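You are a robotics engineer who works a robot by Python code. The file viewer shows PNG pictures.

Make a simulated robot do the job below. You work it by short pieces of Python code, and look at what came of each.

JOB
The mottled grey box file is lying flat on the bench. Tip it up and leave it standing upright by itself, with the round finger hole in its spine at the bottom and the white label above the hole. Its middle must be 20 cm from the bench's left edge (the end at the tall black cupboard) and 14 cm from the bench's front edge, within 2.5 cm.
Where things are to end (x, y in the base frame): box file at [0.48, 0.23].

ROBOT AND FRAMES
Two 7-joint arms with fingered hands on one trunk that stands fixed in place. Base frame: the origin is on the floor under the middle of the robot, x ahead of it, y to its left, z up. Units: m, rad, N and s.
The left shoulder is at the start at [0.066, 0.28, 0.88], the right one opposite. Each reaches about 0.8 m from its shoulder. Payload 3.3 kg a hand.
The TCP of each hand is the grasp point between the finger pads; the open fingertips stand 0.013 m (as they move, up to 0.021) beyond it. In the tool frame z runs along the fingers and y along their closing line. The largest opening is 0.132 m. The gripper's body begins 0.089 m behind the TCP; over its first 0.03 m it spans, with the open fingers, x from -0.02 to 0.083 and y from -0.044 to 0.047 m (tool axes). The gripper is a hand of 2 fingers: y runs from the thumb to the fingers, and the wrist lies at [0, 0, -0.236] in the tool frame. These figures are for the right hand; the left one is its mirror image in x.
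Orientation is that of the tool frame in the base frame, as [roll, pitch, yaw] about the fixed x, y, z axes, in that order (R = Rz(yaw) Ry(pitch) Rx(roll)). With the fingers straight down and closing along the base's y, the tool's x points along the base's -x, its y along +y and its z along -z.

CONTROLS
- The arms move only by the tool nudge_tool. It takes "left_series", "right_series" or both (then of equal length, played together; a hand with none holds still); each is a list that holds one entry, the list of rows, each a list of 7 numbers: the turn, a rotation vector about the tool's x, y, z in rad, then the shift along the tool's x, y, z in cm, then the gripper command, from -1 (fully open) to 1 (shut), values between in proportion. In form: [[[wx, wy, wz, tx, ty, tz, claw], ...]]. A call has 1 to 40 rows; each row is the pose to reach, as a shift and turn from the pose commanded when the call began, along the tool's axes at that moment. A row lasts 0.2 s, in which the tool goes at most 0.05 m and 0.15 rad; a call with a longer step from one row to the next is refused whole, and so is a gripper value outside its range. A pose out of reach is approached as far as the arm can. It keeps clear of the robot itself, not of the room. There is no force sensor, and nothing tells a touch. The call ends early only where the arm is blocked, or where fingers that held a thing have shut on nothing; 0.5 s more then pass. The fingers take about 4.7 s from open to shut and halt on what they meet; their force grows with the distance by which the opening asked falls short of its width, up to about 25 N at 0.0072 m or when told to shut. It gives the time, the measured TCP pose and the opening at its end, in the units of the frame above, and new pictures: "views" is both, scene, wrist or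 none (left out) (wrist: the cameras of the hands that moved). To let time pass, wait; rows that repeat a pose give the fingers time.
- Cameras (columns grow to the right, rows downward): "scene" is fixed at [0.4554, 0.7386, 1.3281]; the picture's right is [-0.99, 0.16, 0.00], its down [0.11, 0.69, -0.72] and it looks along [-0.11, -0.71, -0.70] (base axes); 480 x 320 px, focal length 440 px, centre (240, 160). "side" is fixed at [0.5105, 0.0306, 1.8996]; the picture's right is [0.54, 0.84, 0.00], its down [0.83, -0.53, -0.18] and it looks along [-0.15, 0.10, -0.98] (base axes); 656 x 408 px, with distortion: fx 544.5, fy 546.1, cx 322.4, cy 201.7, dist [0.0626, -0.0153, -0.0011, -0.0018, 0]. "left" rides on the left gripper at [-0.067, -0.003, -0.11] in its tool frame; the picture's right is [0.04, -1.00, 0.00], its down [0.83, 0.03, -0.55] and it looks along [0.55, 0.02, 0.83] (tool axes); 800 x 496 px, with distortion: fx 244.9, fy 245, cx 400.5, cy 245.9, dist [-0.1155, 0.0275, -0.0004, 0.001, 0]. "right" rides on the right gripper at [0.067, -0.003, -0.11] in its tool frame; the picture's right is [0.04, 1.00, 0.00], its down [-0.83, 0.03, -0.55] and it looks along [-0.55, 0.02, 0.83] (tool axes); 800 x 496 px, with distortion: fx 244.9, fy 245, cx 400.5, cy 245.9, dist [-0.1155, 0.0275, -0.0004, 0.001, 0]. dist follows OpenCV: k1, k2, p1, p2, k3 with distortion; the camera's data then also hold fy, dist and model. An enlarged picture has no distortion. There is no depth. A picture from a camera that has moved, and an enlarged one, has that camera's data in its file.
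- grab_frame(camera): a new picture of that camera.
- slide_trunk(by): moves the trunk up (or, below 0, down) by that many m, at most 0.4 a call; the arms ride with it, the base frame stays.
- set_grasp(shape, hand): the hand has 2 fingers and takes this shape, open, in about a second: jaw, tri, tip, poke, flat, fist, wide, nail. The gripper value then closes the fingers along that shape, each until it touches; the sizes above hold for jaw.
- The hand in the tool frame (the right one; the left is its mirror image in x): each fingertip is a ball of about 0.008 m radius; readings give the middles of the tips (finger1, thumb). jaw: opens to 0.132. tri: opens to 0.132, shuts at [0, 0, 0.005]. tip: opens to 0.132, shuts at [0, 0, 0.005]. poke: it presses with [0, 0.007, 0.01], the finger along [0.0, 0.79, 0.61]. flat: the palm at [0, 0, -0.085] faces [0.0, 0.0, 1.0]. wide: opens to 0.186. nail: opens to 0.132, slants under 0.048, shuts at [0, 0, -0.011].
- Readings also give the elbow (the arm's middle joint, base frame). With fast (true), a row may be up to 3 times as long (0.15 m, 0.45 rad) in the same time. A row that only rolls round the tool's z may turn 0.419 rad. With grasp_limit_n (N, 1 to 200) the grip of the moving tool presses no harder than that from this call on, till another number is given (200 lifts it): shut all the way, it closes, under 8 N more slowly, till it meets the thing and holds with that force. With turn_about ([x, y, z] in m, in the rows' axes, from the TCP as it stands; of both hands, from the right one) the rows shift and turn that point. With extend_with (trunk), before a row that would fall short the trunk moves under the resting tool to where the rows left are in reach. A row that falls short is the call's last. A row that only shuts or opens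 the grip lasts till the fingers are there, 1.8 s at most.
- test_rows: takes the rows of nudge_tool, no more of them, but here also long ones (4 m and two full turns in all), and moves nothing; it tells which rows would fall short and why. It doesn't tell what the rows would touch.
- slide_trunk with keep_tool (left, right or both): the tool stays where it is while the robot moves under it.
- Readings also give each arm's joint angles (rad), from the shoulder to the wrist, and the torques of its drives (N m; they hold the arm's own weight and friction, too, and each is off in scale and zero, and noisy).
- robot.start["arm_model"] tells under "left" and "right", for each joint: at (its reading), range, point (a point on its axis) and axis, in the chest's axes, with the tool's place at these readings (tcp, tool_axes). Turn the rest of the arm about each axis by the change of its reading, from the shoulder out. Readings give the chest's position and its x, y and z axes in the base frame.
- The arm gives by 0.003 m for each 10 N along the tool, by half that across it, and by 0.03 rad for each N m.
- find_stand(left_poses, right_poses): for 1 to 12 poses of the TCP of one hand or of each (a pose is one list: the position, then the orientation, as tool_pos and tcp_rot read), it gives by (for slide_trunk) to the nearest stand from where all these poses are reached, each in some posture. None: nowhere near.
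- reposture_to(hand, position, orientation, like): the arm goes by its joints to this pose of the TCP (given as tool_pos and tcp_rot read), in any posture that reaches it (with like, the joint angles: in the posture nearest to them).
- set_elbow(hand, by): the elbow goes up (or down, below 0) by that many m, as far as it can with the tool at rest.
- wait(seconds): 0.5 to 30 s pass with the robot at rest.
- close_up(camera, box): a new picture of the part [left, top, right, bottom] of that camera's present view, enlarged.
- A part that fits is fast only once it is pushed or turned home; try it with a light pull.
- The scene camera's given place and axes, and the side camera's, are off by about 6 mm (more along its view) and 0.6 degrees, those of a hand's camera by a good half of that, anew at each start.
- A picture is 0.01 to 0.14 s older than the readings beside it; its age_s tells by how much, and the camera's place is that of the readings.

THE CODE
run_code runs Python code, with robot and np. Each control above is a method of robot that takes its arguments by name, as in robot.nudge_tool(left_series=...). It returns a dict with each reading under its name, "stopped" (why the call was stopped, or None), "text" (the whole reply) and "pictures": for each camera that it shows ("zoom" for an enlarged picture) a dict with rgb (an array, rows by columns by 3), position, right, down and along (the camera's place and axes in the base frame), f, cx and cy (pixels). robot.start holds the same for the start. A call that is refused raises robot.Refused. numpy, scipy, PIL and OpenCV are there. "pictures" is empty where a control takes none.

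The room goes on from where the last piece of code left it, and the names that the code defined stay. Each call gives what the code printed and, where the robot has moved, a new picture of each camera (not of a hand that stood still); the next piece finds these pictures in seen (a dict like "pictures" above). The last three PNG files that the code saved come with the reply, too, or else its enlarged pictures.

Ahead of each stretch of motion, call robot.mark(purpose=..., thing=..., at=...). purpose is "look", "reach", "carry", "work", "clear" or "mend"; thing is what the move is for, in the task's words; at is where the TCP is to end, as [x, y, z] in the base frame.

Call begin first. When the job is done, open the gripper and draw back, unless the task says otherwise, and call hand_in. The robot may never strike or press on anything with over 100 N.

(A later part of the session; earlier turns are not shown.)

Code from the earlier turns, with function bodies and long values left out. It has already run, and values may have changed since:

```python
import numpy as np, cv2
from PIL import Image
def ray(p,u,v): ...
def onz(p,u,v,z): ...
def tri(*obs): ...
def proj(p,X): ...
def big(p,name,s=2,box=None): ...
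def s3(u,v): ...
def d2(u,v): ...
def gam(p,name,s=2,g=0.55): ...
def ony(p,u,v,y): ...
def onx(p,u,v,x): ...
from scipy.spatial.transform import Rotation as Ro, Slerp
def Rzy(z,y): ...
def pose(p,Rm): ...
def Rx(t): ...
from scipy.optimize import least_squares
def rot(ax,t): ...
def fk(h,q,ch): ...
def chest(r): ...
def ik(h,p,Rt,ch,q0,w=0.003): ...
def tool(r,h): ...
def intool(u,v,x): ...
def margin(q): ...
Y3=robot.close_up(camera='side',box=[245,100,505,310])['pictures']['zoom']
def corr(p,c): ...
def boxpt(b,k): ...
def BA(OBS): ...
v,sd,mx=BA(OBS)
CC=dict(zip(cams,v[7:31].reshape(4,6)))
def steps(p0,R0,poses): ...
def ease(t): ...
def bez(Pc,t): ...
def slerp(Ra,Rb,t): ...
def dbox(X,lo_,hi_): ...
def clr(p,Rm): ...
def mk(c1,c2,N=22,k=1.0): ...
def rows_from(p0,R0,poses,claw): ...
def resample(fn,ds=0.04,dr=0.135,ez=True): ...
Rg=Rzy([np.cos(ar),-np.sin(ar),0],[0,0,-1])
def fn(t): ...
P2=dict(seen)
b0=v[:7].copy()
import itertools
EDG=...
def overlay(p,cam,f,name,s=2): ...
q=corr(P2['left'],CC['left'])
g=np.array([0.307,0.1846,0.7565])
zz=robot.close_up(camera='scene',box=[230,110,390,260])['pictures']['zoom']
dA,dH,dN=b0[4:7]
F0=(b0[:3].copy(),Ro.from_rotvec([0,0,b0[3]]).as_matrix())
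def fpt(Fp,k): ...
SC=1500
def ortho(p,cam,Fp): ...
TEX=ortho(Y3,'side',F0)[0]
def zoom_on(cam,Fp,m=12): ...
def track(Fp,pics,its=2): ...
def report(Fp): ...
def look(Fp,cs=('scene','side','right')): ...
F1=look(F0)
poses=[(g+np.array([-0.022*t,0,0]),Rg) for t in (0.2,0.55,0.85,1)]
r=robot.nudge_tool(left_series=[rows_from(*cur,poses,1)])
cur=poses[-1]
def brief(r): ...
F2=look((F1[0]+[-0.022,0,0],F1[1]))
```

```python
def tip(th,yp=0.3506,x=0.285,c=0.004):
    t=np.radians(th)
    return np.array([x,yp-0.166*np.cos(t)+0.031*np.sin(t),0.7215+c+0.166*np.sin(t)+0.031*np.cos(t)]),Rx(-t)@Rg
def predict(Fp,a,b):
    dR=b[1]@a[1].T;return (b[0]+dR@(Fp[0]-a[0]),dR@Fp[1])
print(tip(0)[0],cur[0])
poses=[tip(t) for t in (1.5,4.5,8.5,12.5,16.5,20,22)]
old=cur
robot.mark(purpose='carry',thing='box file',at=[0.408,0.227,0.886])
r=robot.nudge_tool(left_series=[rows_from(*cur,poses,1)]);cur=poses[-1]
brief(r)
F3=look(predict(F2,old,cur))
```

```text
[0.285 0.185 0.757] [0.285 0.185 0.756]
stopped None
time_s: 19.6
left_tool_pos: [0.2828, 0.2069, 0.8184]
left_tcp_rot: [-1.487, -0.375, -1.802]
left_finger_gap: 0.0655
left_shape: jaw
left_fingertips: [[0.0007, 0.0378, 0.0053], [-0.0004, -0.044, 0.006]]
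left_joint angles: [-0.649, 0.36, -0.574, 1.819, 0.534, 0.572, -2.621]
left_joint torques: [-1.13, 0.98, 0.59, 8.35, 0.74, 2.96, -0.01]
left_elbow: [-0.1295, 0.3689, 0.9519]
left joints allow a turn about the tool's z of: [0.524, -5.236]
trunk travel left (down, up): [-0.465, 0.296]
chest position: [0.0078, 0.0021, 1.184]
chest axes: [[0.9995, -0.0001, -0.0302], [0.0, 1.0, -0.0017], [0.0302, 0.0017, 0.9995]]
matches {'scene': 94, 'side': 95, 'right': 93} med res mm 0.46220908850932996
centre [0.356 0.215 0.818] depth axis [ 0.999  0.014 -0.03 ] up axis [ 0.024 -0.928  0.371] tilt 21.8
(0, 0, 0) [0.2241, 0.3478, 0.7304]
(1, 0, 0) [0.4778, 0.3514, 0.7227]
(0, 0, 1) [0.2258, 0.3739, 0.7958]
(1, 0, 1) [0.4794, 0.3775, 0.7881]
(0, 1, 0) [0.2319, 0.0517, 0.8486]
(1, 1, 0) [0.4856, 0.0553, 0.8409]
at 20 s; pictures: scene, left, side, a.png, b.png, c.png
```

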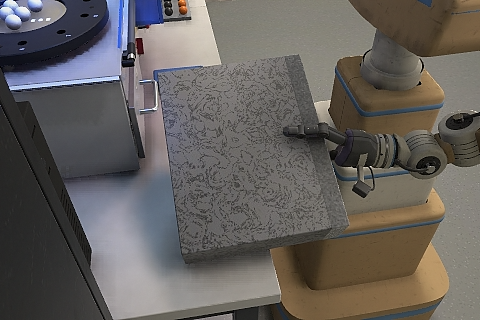

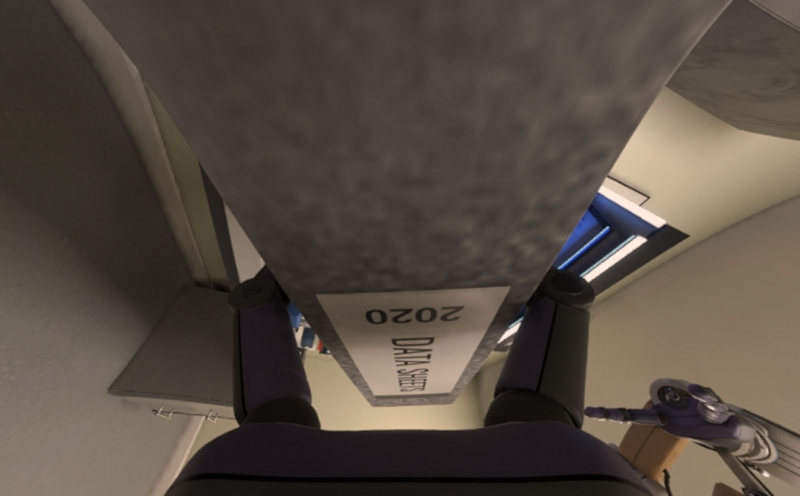

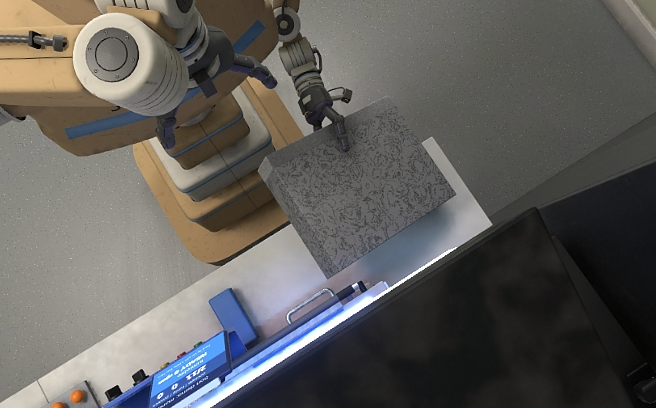

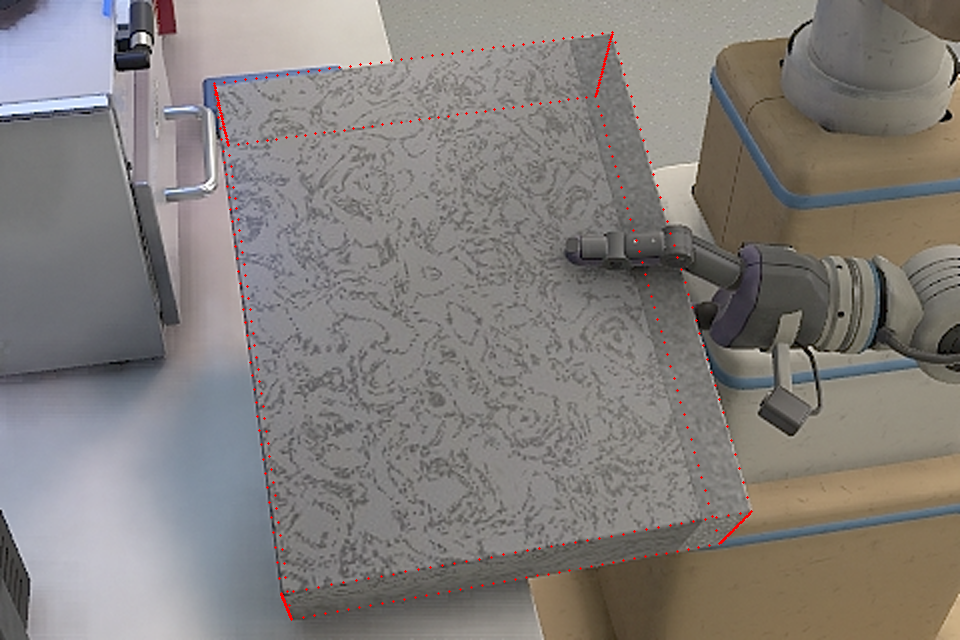

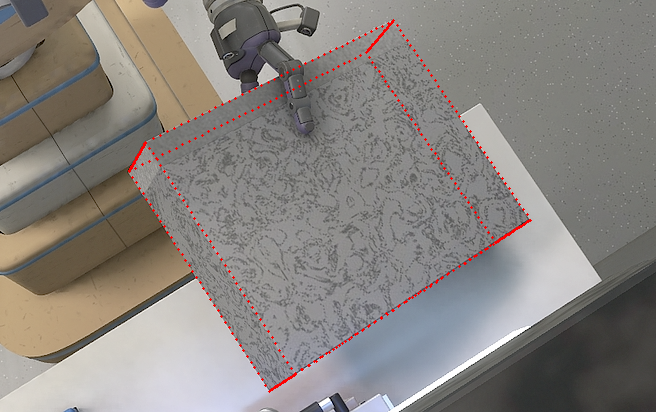

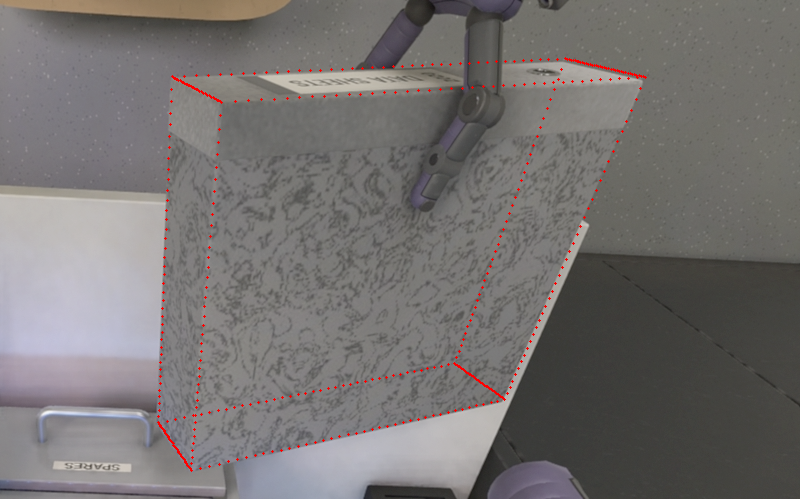

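```python
def infile(Fp,p): return Fp[1].T@(np.array(p)-Fp[0])
print('cmd tcp in file',infile(F2,old[0]),infile(F3,cur[0]))
def sm(u): u=np.clip(u,0,1);return 3*u*u-2*u**3
ths=[24,28,33,38,43,48,52.5,57,61,65,69,72.5,76,79,82,84.5,87,88.7,89.7,90]
poses=[]
for i,t in enumerate(ths):
    u=sm((i-4)/(len(ths)-5))
    poses.append(tip(t,yp=0.3506+(0.196-0.3506)*u,x=0.285+0.03*sm((i-10)/(len(ths)-11)),c=0.004-0.001*u))
print(np.array([p for p,_ in poses]),steps(*cur,poses))
tx=robot.test_rows(left_series=[rows_from(*cur,poses,1)])['text'];print(tx)
if tx.startswith('every'):
    old=cur
    robot.mark(purpose='carry',thing='box file',at=[0.408,0.227,0.886])
    r=robot.nudge_tool(left_series=[rows_from(*cur,poses,1)]);cur=poses[-1]
    brief(r)
    F4=look(predict(F3,old,cur),cs=('scene',))
    for c,n in (('side','b'),('right','c')): overlay(zoom_on(c,F4,25),c,lambda k:fpt(F4,k),n+'.png',s=2 if c=='side' else 1)
    print('cmd tcp in file',infile(F4,cur[0]))
```

```text
cmd tcp in file [ 0.055 -0.164  0.029] [ 0.056 -0.163  0.029]
[[0.285 0.212 0.821]
 [0.285 0.219 0.831]
 [0.285 0.228 0.842]
 [0.285 0.239 0.852]
 [0.285 0.25  0.861]
 [0.285 0.261 0.87 ]
 [0.285 0.267 0.876]
 [0.285 0.27  0.881]
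 [0.285 0.27  0.886]
 [0.285 0.268 0.889]
 [0.285 0.266 0.891]
 [0.286 0.261 0.893]
 [0.289 0.256 0.894]
 [0.293 0.249 0.894]
 [0.298 0.244 0.893]
 [0.302 0.238 0.893]
 [0.307 0.234 0.892]
 [0.311 0.231 0.891]
 [0.314 0.228 0.891]
 [0.315 0.227 0.891]] (np.float64(0.014731992025363957), 0.08726646259971657)
every row is in reach
left fingertips at the last pose, as now bent (base frame): [[0.318, 0.189, 0.893], [0.318, 0.271, 0.894]]
stopped None
time_s: 24.0
left_tool_pos: [0.3145, 0.2269, 0.8929]
left_tcp_rot: [-0.006, -1.367, -3.136]
left_finger_gap: 0.0654
left_shape: jaw
left_fingertips: [[-0.0002, 0.0359, 0.0052], [-0.0005, -0.0455, 0.0053]]
left_joint angles: [-0.686, 0.178, -0.452, 2.012, 0.468, 0.525, -1.602]
left_joint torques: [-0.52, -0.27, -0.92, 7.47, -0.5, 2.13, -0.05]
left_elbow: [-0.1419, 0.3208, 0.9466]
left joints allow a turn about the tool's z of: [1.396, -3.665]
trunk travel left (down, up): [-0.465, 0.296]
chest position: [0.0075, 0.0019, 1.184]
chest axes: [[0.9995, 0.0, -0.03], [0.0, 1.0, -0.0015], [0.03, 0.0015, 0.9995]]
matches {'scene': 93} med res mm 0.0003940777273947482
centre [0.386 0.232 0.885] depth axis [ 0.999  0.003 -0.037] up axis [ 0.037 -0.001  0.999] tilt 89.9
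(0, 0, 0) [0.2534, 0.1962, 0.7302]
(1, 0, 0) [0.507, 0.1969, 0.7209]
(0, 0, 1) [0.2532, 0.2667, 0.7303]
(1, 0, 1) [0.5068, 0.2674, 0.721]
(0, 1, 0) [0.265, 0.1959, 1.0489]
(1, 1, 0) [0.5187, 0.1966, 1.0396]
cmd tcp in file [ 0.056 -0.162  0.031]
at 24 s; pictures: scene, left, side, a.png, b.png, c.png
```

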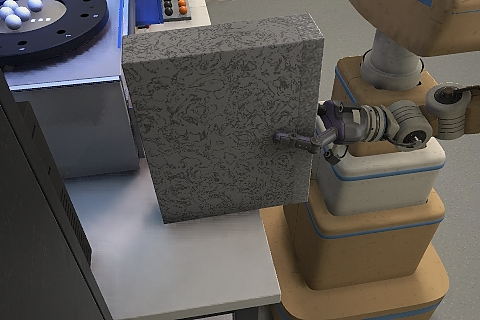

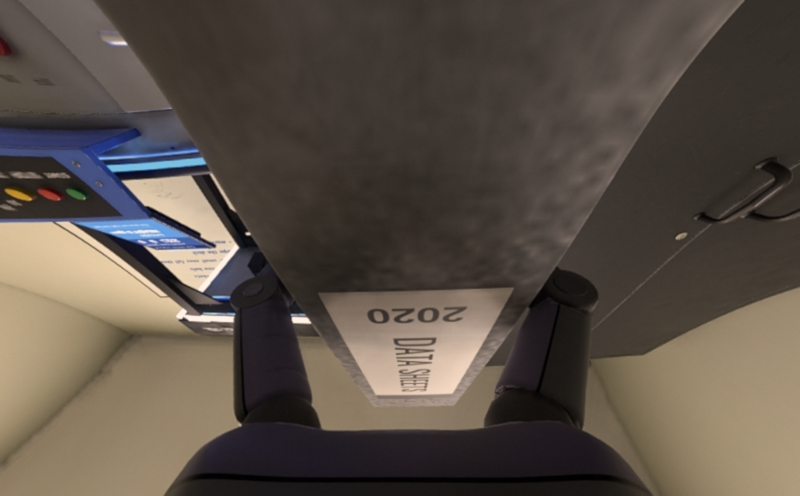

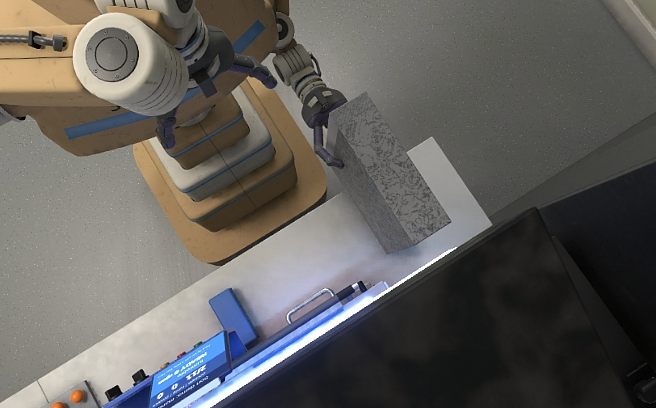

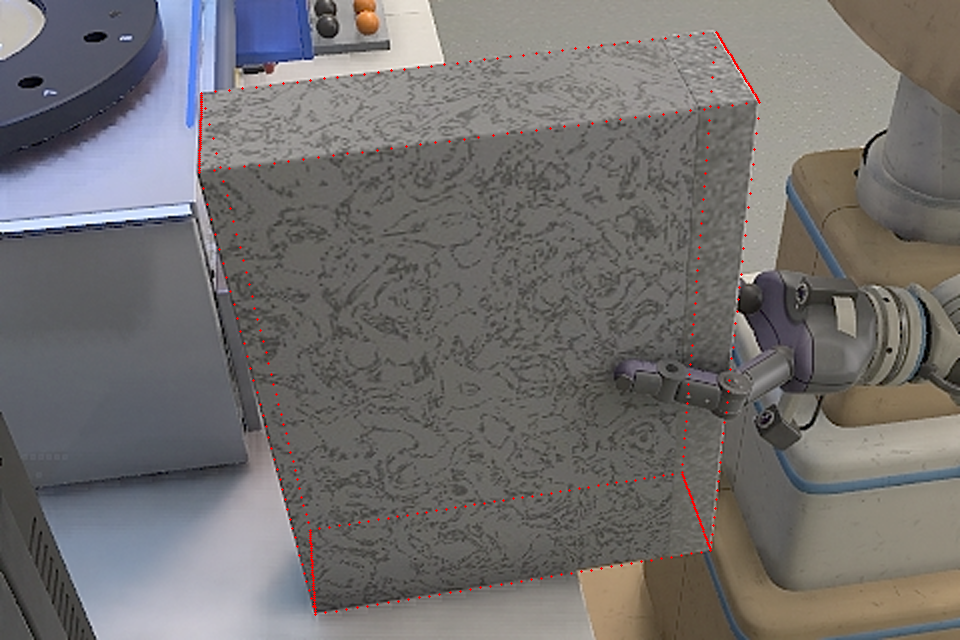

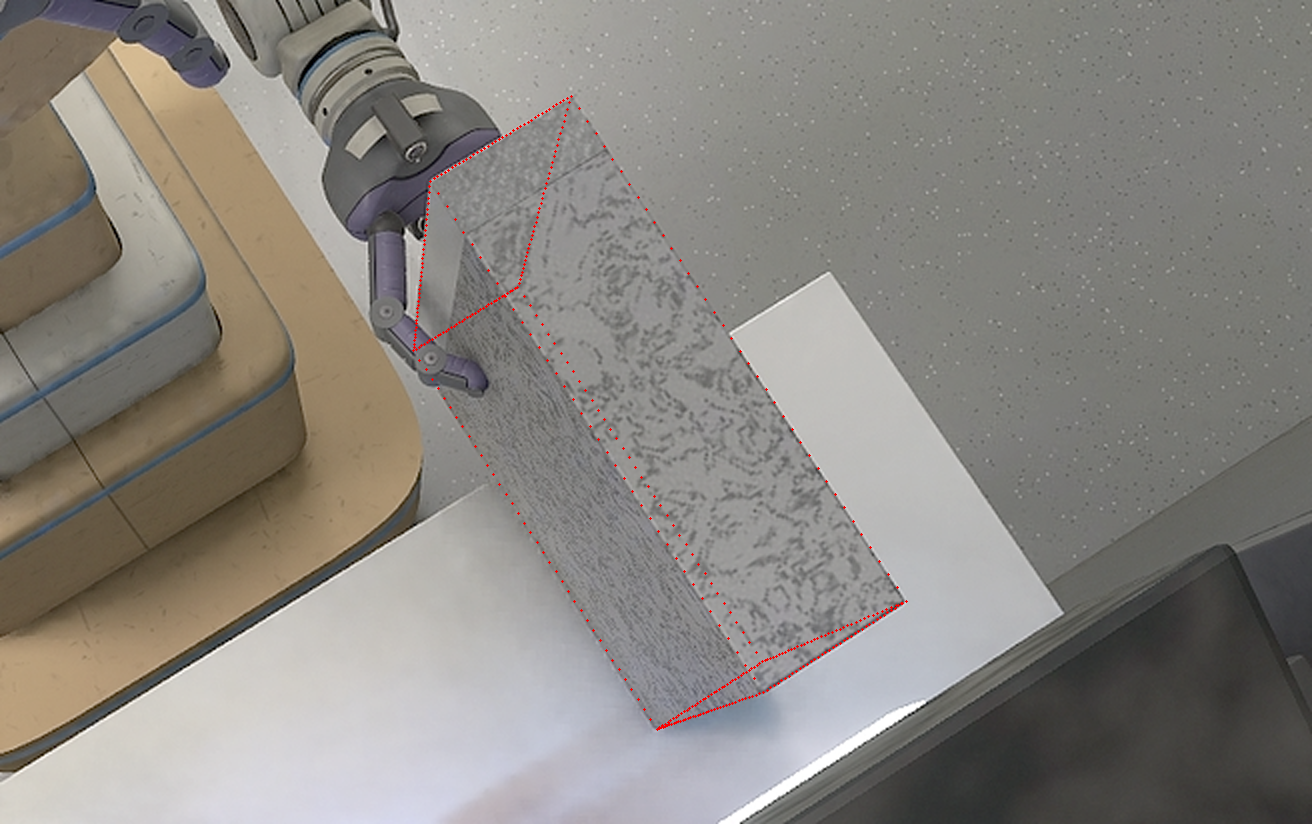

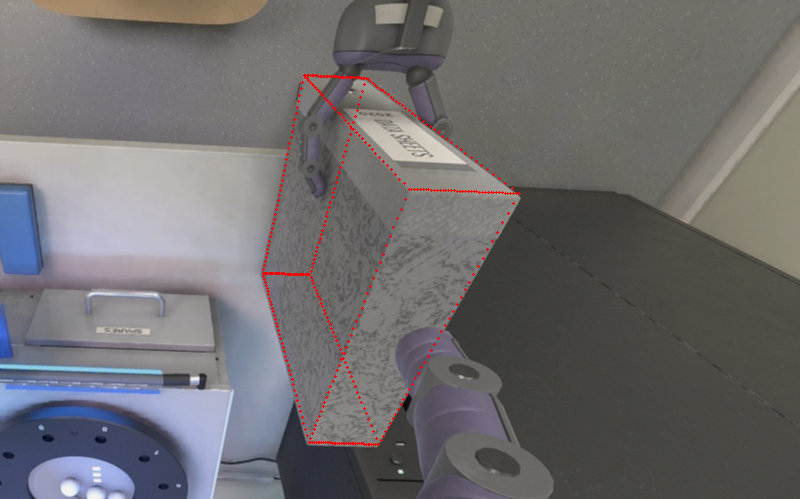

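```python
Ru=cur[1];end=np.array([0.409,0.225,0.883])
n=10;poses=[]
for i in range(1,n+1):
    u=sm(i/(n-1));p=cur[0]+(end-cur[0])*u;p[2]=cur[0][2]+(end[2]-cur[0][2])*sm((i-5)/(n-5));poses.append((p,Ru))
old=cur
robot.mark(purpose='carry',thing='box file',at=end.tolist())
r=robot.nudge_tool(left_series=[rows_from(*cur,poses,1)]);cur=poses[-1]
brief(r)
Fg=(np.array([0.353,0.194,0.7215]),Rx(-np.pi/2))
F5=look(Fg,cs=('scene',))
for c,n in (('side','b'),('right','c')): overlay(zoom_on(c,F5,25),c,lambda k:fpt(F5,k),n+'.png',s=2 if c=='side' else 1)
print('cmd tcp in file',infile(F5,cur[0]))
```

```text
stopped None
time_s: 26.4
left_tool_pos: [0.4071, 0.2257, 0.8867]
left_tcp_rot: [0.001, -1.363, -3.139]
left_finger_gap: 0.0654
left_shape: jaw
left_fingertips: [[-0.0002, 0.0359, 0.0052], [-0.0005, -0.0455, 0.0053]]
left_joint angles: [-0.393, 0.12, -0.405, 1.85, 0.426, 0.375, -1.564]
left_joint torques: [1.99, -0.29, 0.32, 5.52, 0.21, 0.97, -0.07]
left_elbow: [-0.0677, 0.3036, 0.9071]
left joints allow a turn about the tool's z of: [1.571, -2.618]
trunk travel left (down, up): [-0.465, 0.296]
chest position: [0.0076, 0.0015, 1.1841]
chest axes: [[0.9995, -0.0001, -0.0301], [0.0, 1.0, -0.0012], [0.0301, 0.0012, 0.9995]]
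matches {'scene': 94} med res mm 0.004115019287875832
centre [0.479 0.228 0.879] depth axis [ 1.    -0.009 -0.001] up axis [ 0.001 -0.002  1.   ] tilt 89.9
(0, 0, 0) [0.3513, 0.1946, 0.7199]
(1, 0, 0) [0.6051, 0.1922, 0.7196]
(0, 0, 1) [0.352, 0.2651, 0.7201]
(1, 0, 1) [0.6057, 0.2627, 0.7198]
(0, 1, 0) [0.3516, 0.1939, 1.0388]
(1, 1, 0) [0.6054, 0.1915, 1.0385]
cmd tcp in file [ 0.057 -0.163  0.031]
at 26 s; pictures: scene, left, side, a.png, b.png, c.png
```

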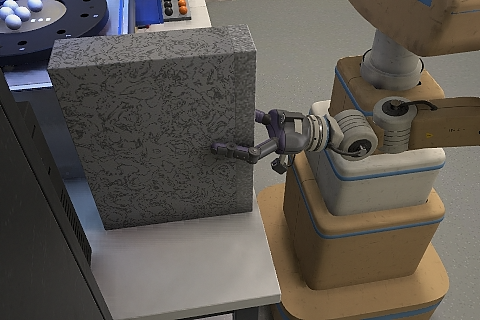

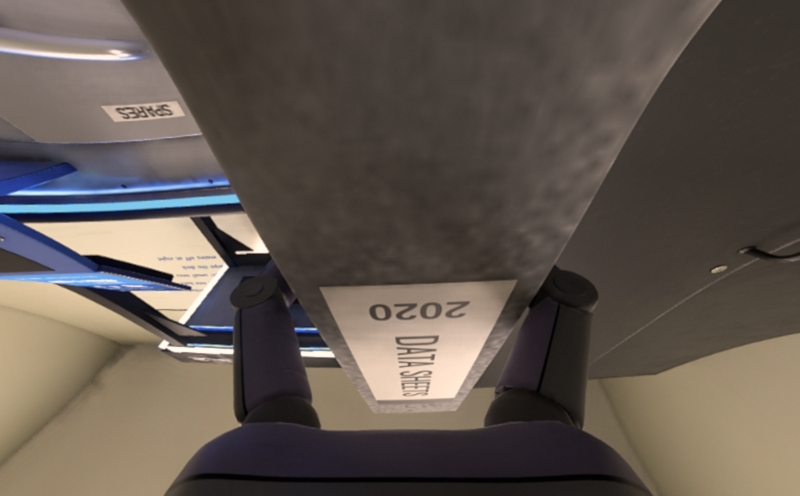

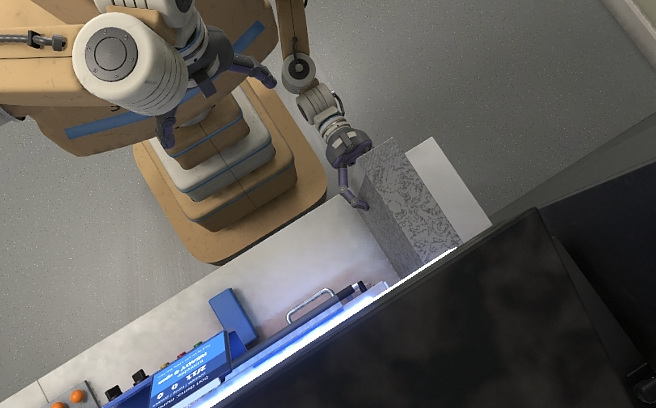

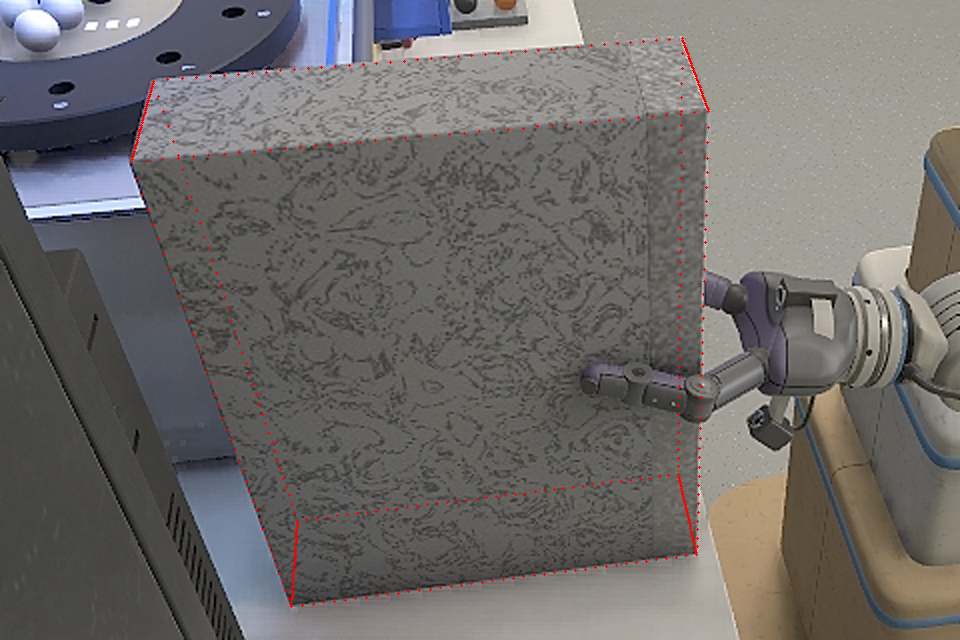

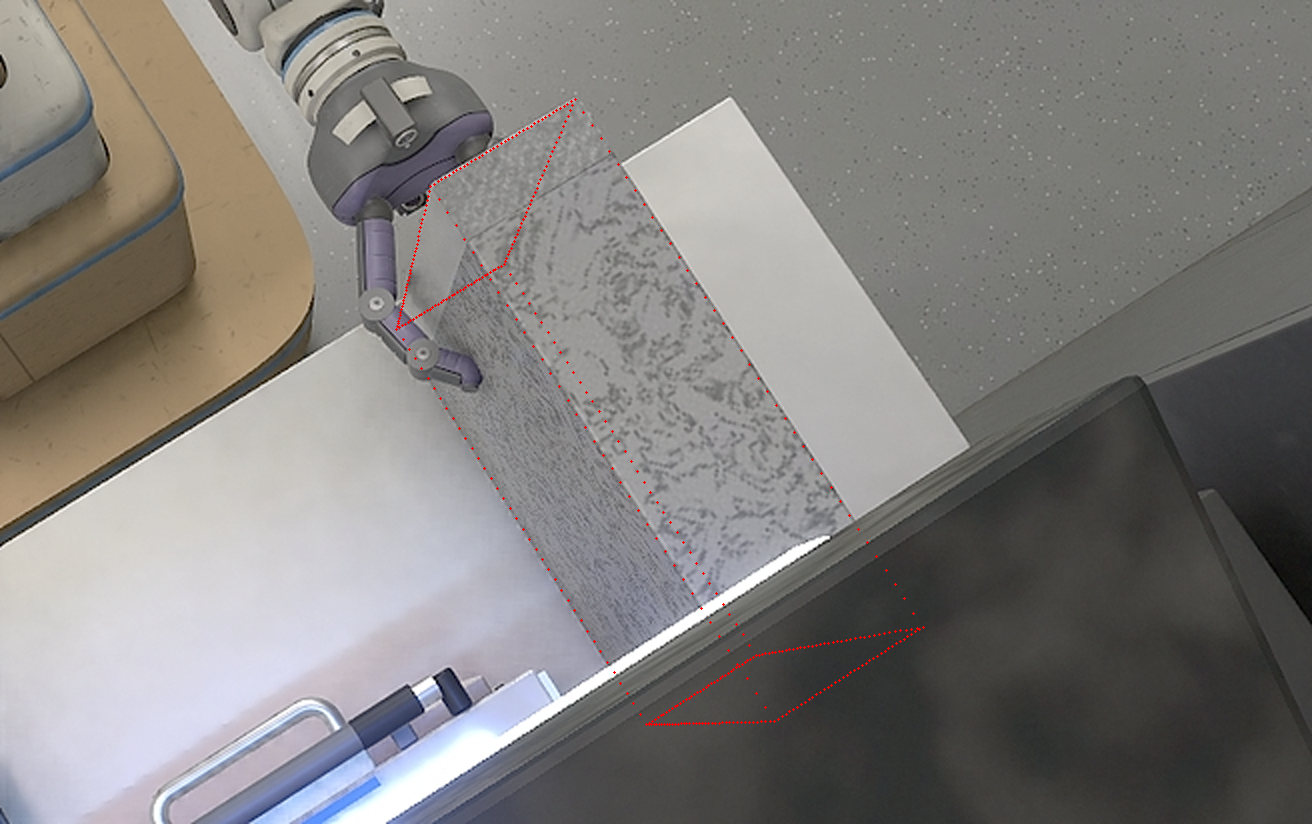

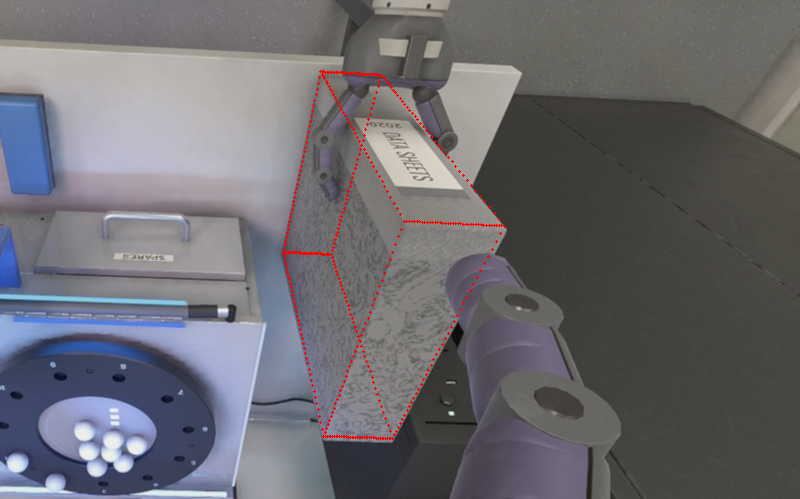

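```python
back=np.array([0.26,0.229,0.853])
poses=[cur,cur]+[(cur[0]+(back-cur[0])*t,Ru) for t in (0.05,0.17,0.34,0.54,0.74,0.91,1)]
rows=rows_from(*cur,poses,-1)
tx=robot.test_rows(left_series=[rows])['text'];print(tx)
if tx.startswith('every'):
    robot.mark(purpose='clear',thing='box file',at=back.tolist())
    r=robot.nudge_tool(left_series=[rows]);cur=poses[-1]
    brief(r)
    F6=look(F5,cs=('scene',))
    gam(robot.close_up(camera='right',box=[300,100,560,320])['pictures']['zoom'],'b.png',1,0.8)
    big(robot.grab_frame(camera='right')['pictures']['right'],'c.png',1)
    c=fpt(F6,(.5,.5,.5));print('from front, left edge',c[0]-v[31],v[32]-c[1])
```

```text
every row is in reach
left fingertips at the last pose, as now bent (base frame): [[0.263, 0.193, 0.856], [0.263, 0.275, 0.856]]
stopped None
time_s: 29.7
left_tool_pos: [0.2583, 0.2296, 0.8558]
left_tcp_rot: [-0.004, -1.366, -3.137]
left_finger_gap: 0.1304
left_shape: jaw
left_fingertips: [[-0.0002, 0.0742, 0.0048], [-0.0006, -0.075, 0.0049]]
left_joint angles: [-0.782, 0.162, -0.447, 1.854, 0.511, 0.763, -1.52]
left_joint torques: [-3.73, -0.51, -1.14, 4.21, 0.11, 0.93, -0.08]
left_elbow: [-0.1671, 0.3129, 0.9664]
left joints allow a turn about the tool's z of: [1.571, -3.316]
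trunk travel left (down, up): [-0.465, 0.296]
chest position: [0.0076, 0.002, 1.1839]
chest axes: [[0.9996, 0.0, -0.0295], [0.0, 1.0, -0.0013], [0.0295, 0.0013, 0.9996]]
matches {'scene': 96} med res mm 0.00037391518978302507
centre [0.479 0.228 0.879] depth axis [ 1.    -0.009 -0.001] up axis [ 0.001 -0.003  1.   ] tilt 89.9
(0, 0, 0) [0.3513, 0.1947, 0.7199]
(1, 0, 0) [0.605, 0.1923, 0.7196]
(0, 0, 1) [0.3519, 0.2652, 0.72]
(1, 0, 1) [0.6057, 0.2628, 0.7198]
(0, 1, 0) [0.3516, 0.1938, 1.0388]
(1, 1, 0) [0.6053, 0.1914, 1.0385]
from front, left edge 0.13918833599863273 0.1978868365806116
at 30 s; pictures: scene, left, side, a.png, b.png, c.png
```

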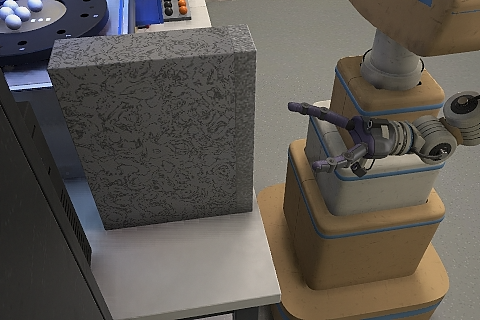

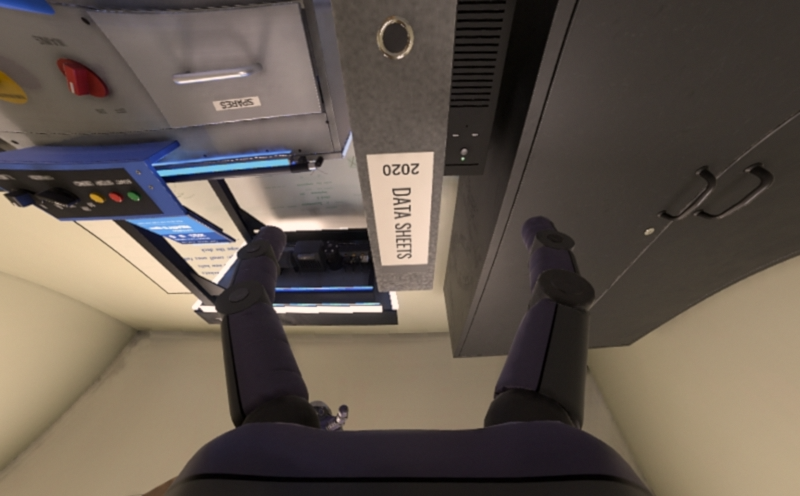

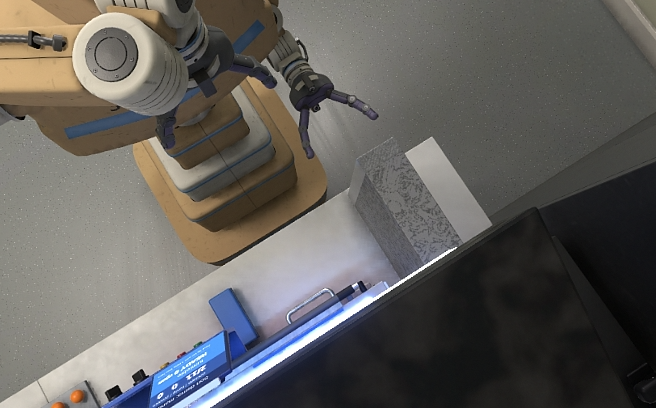

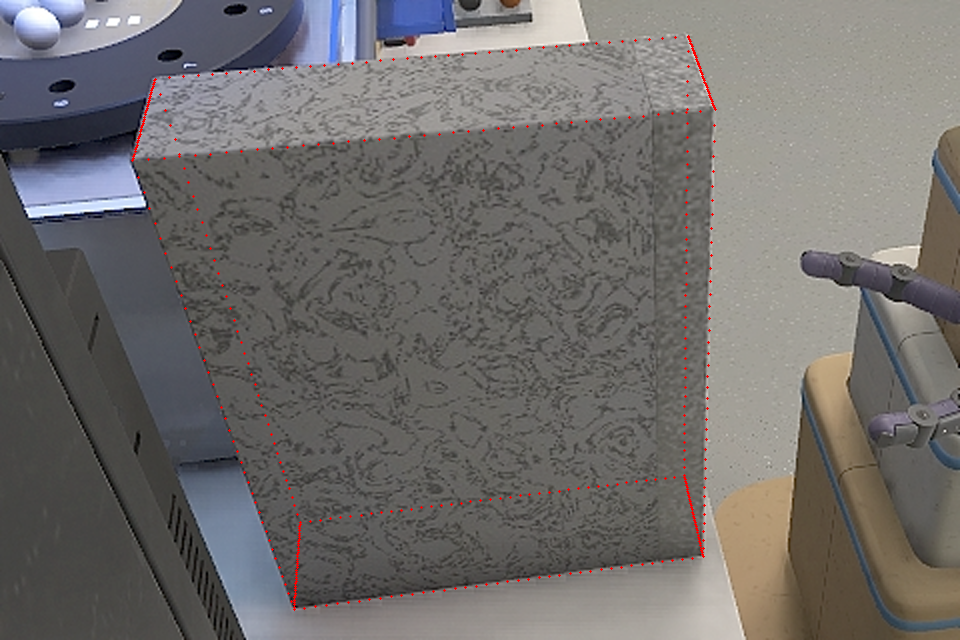

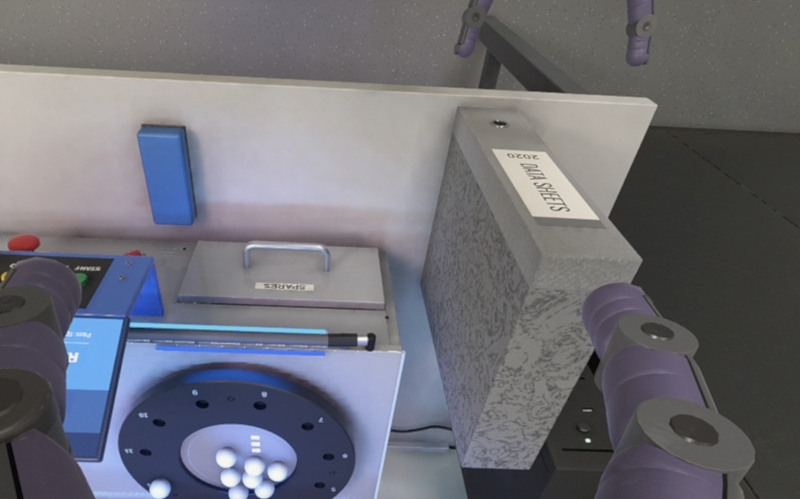

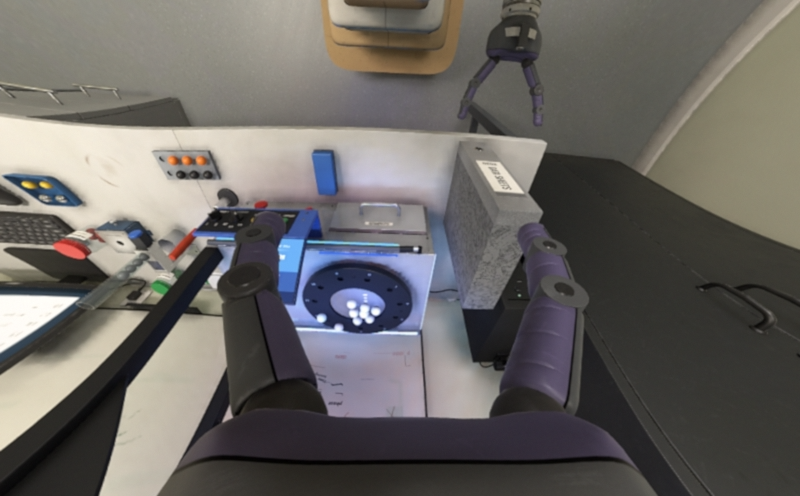

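Request:
hand_in()

```text
Handed in.
```

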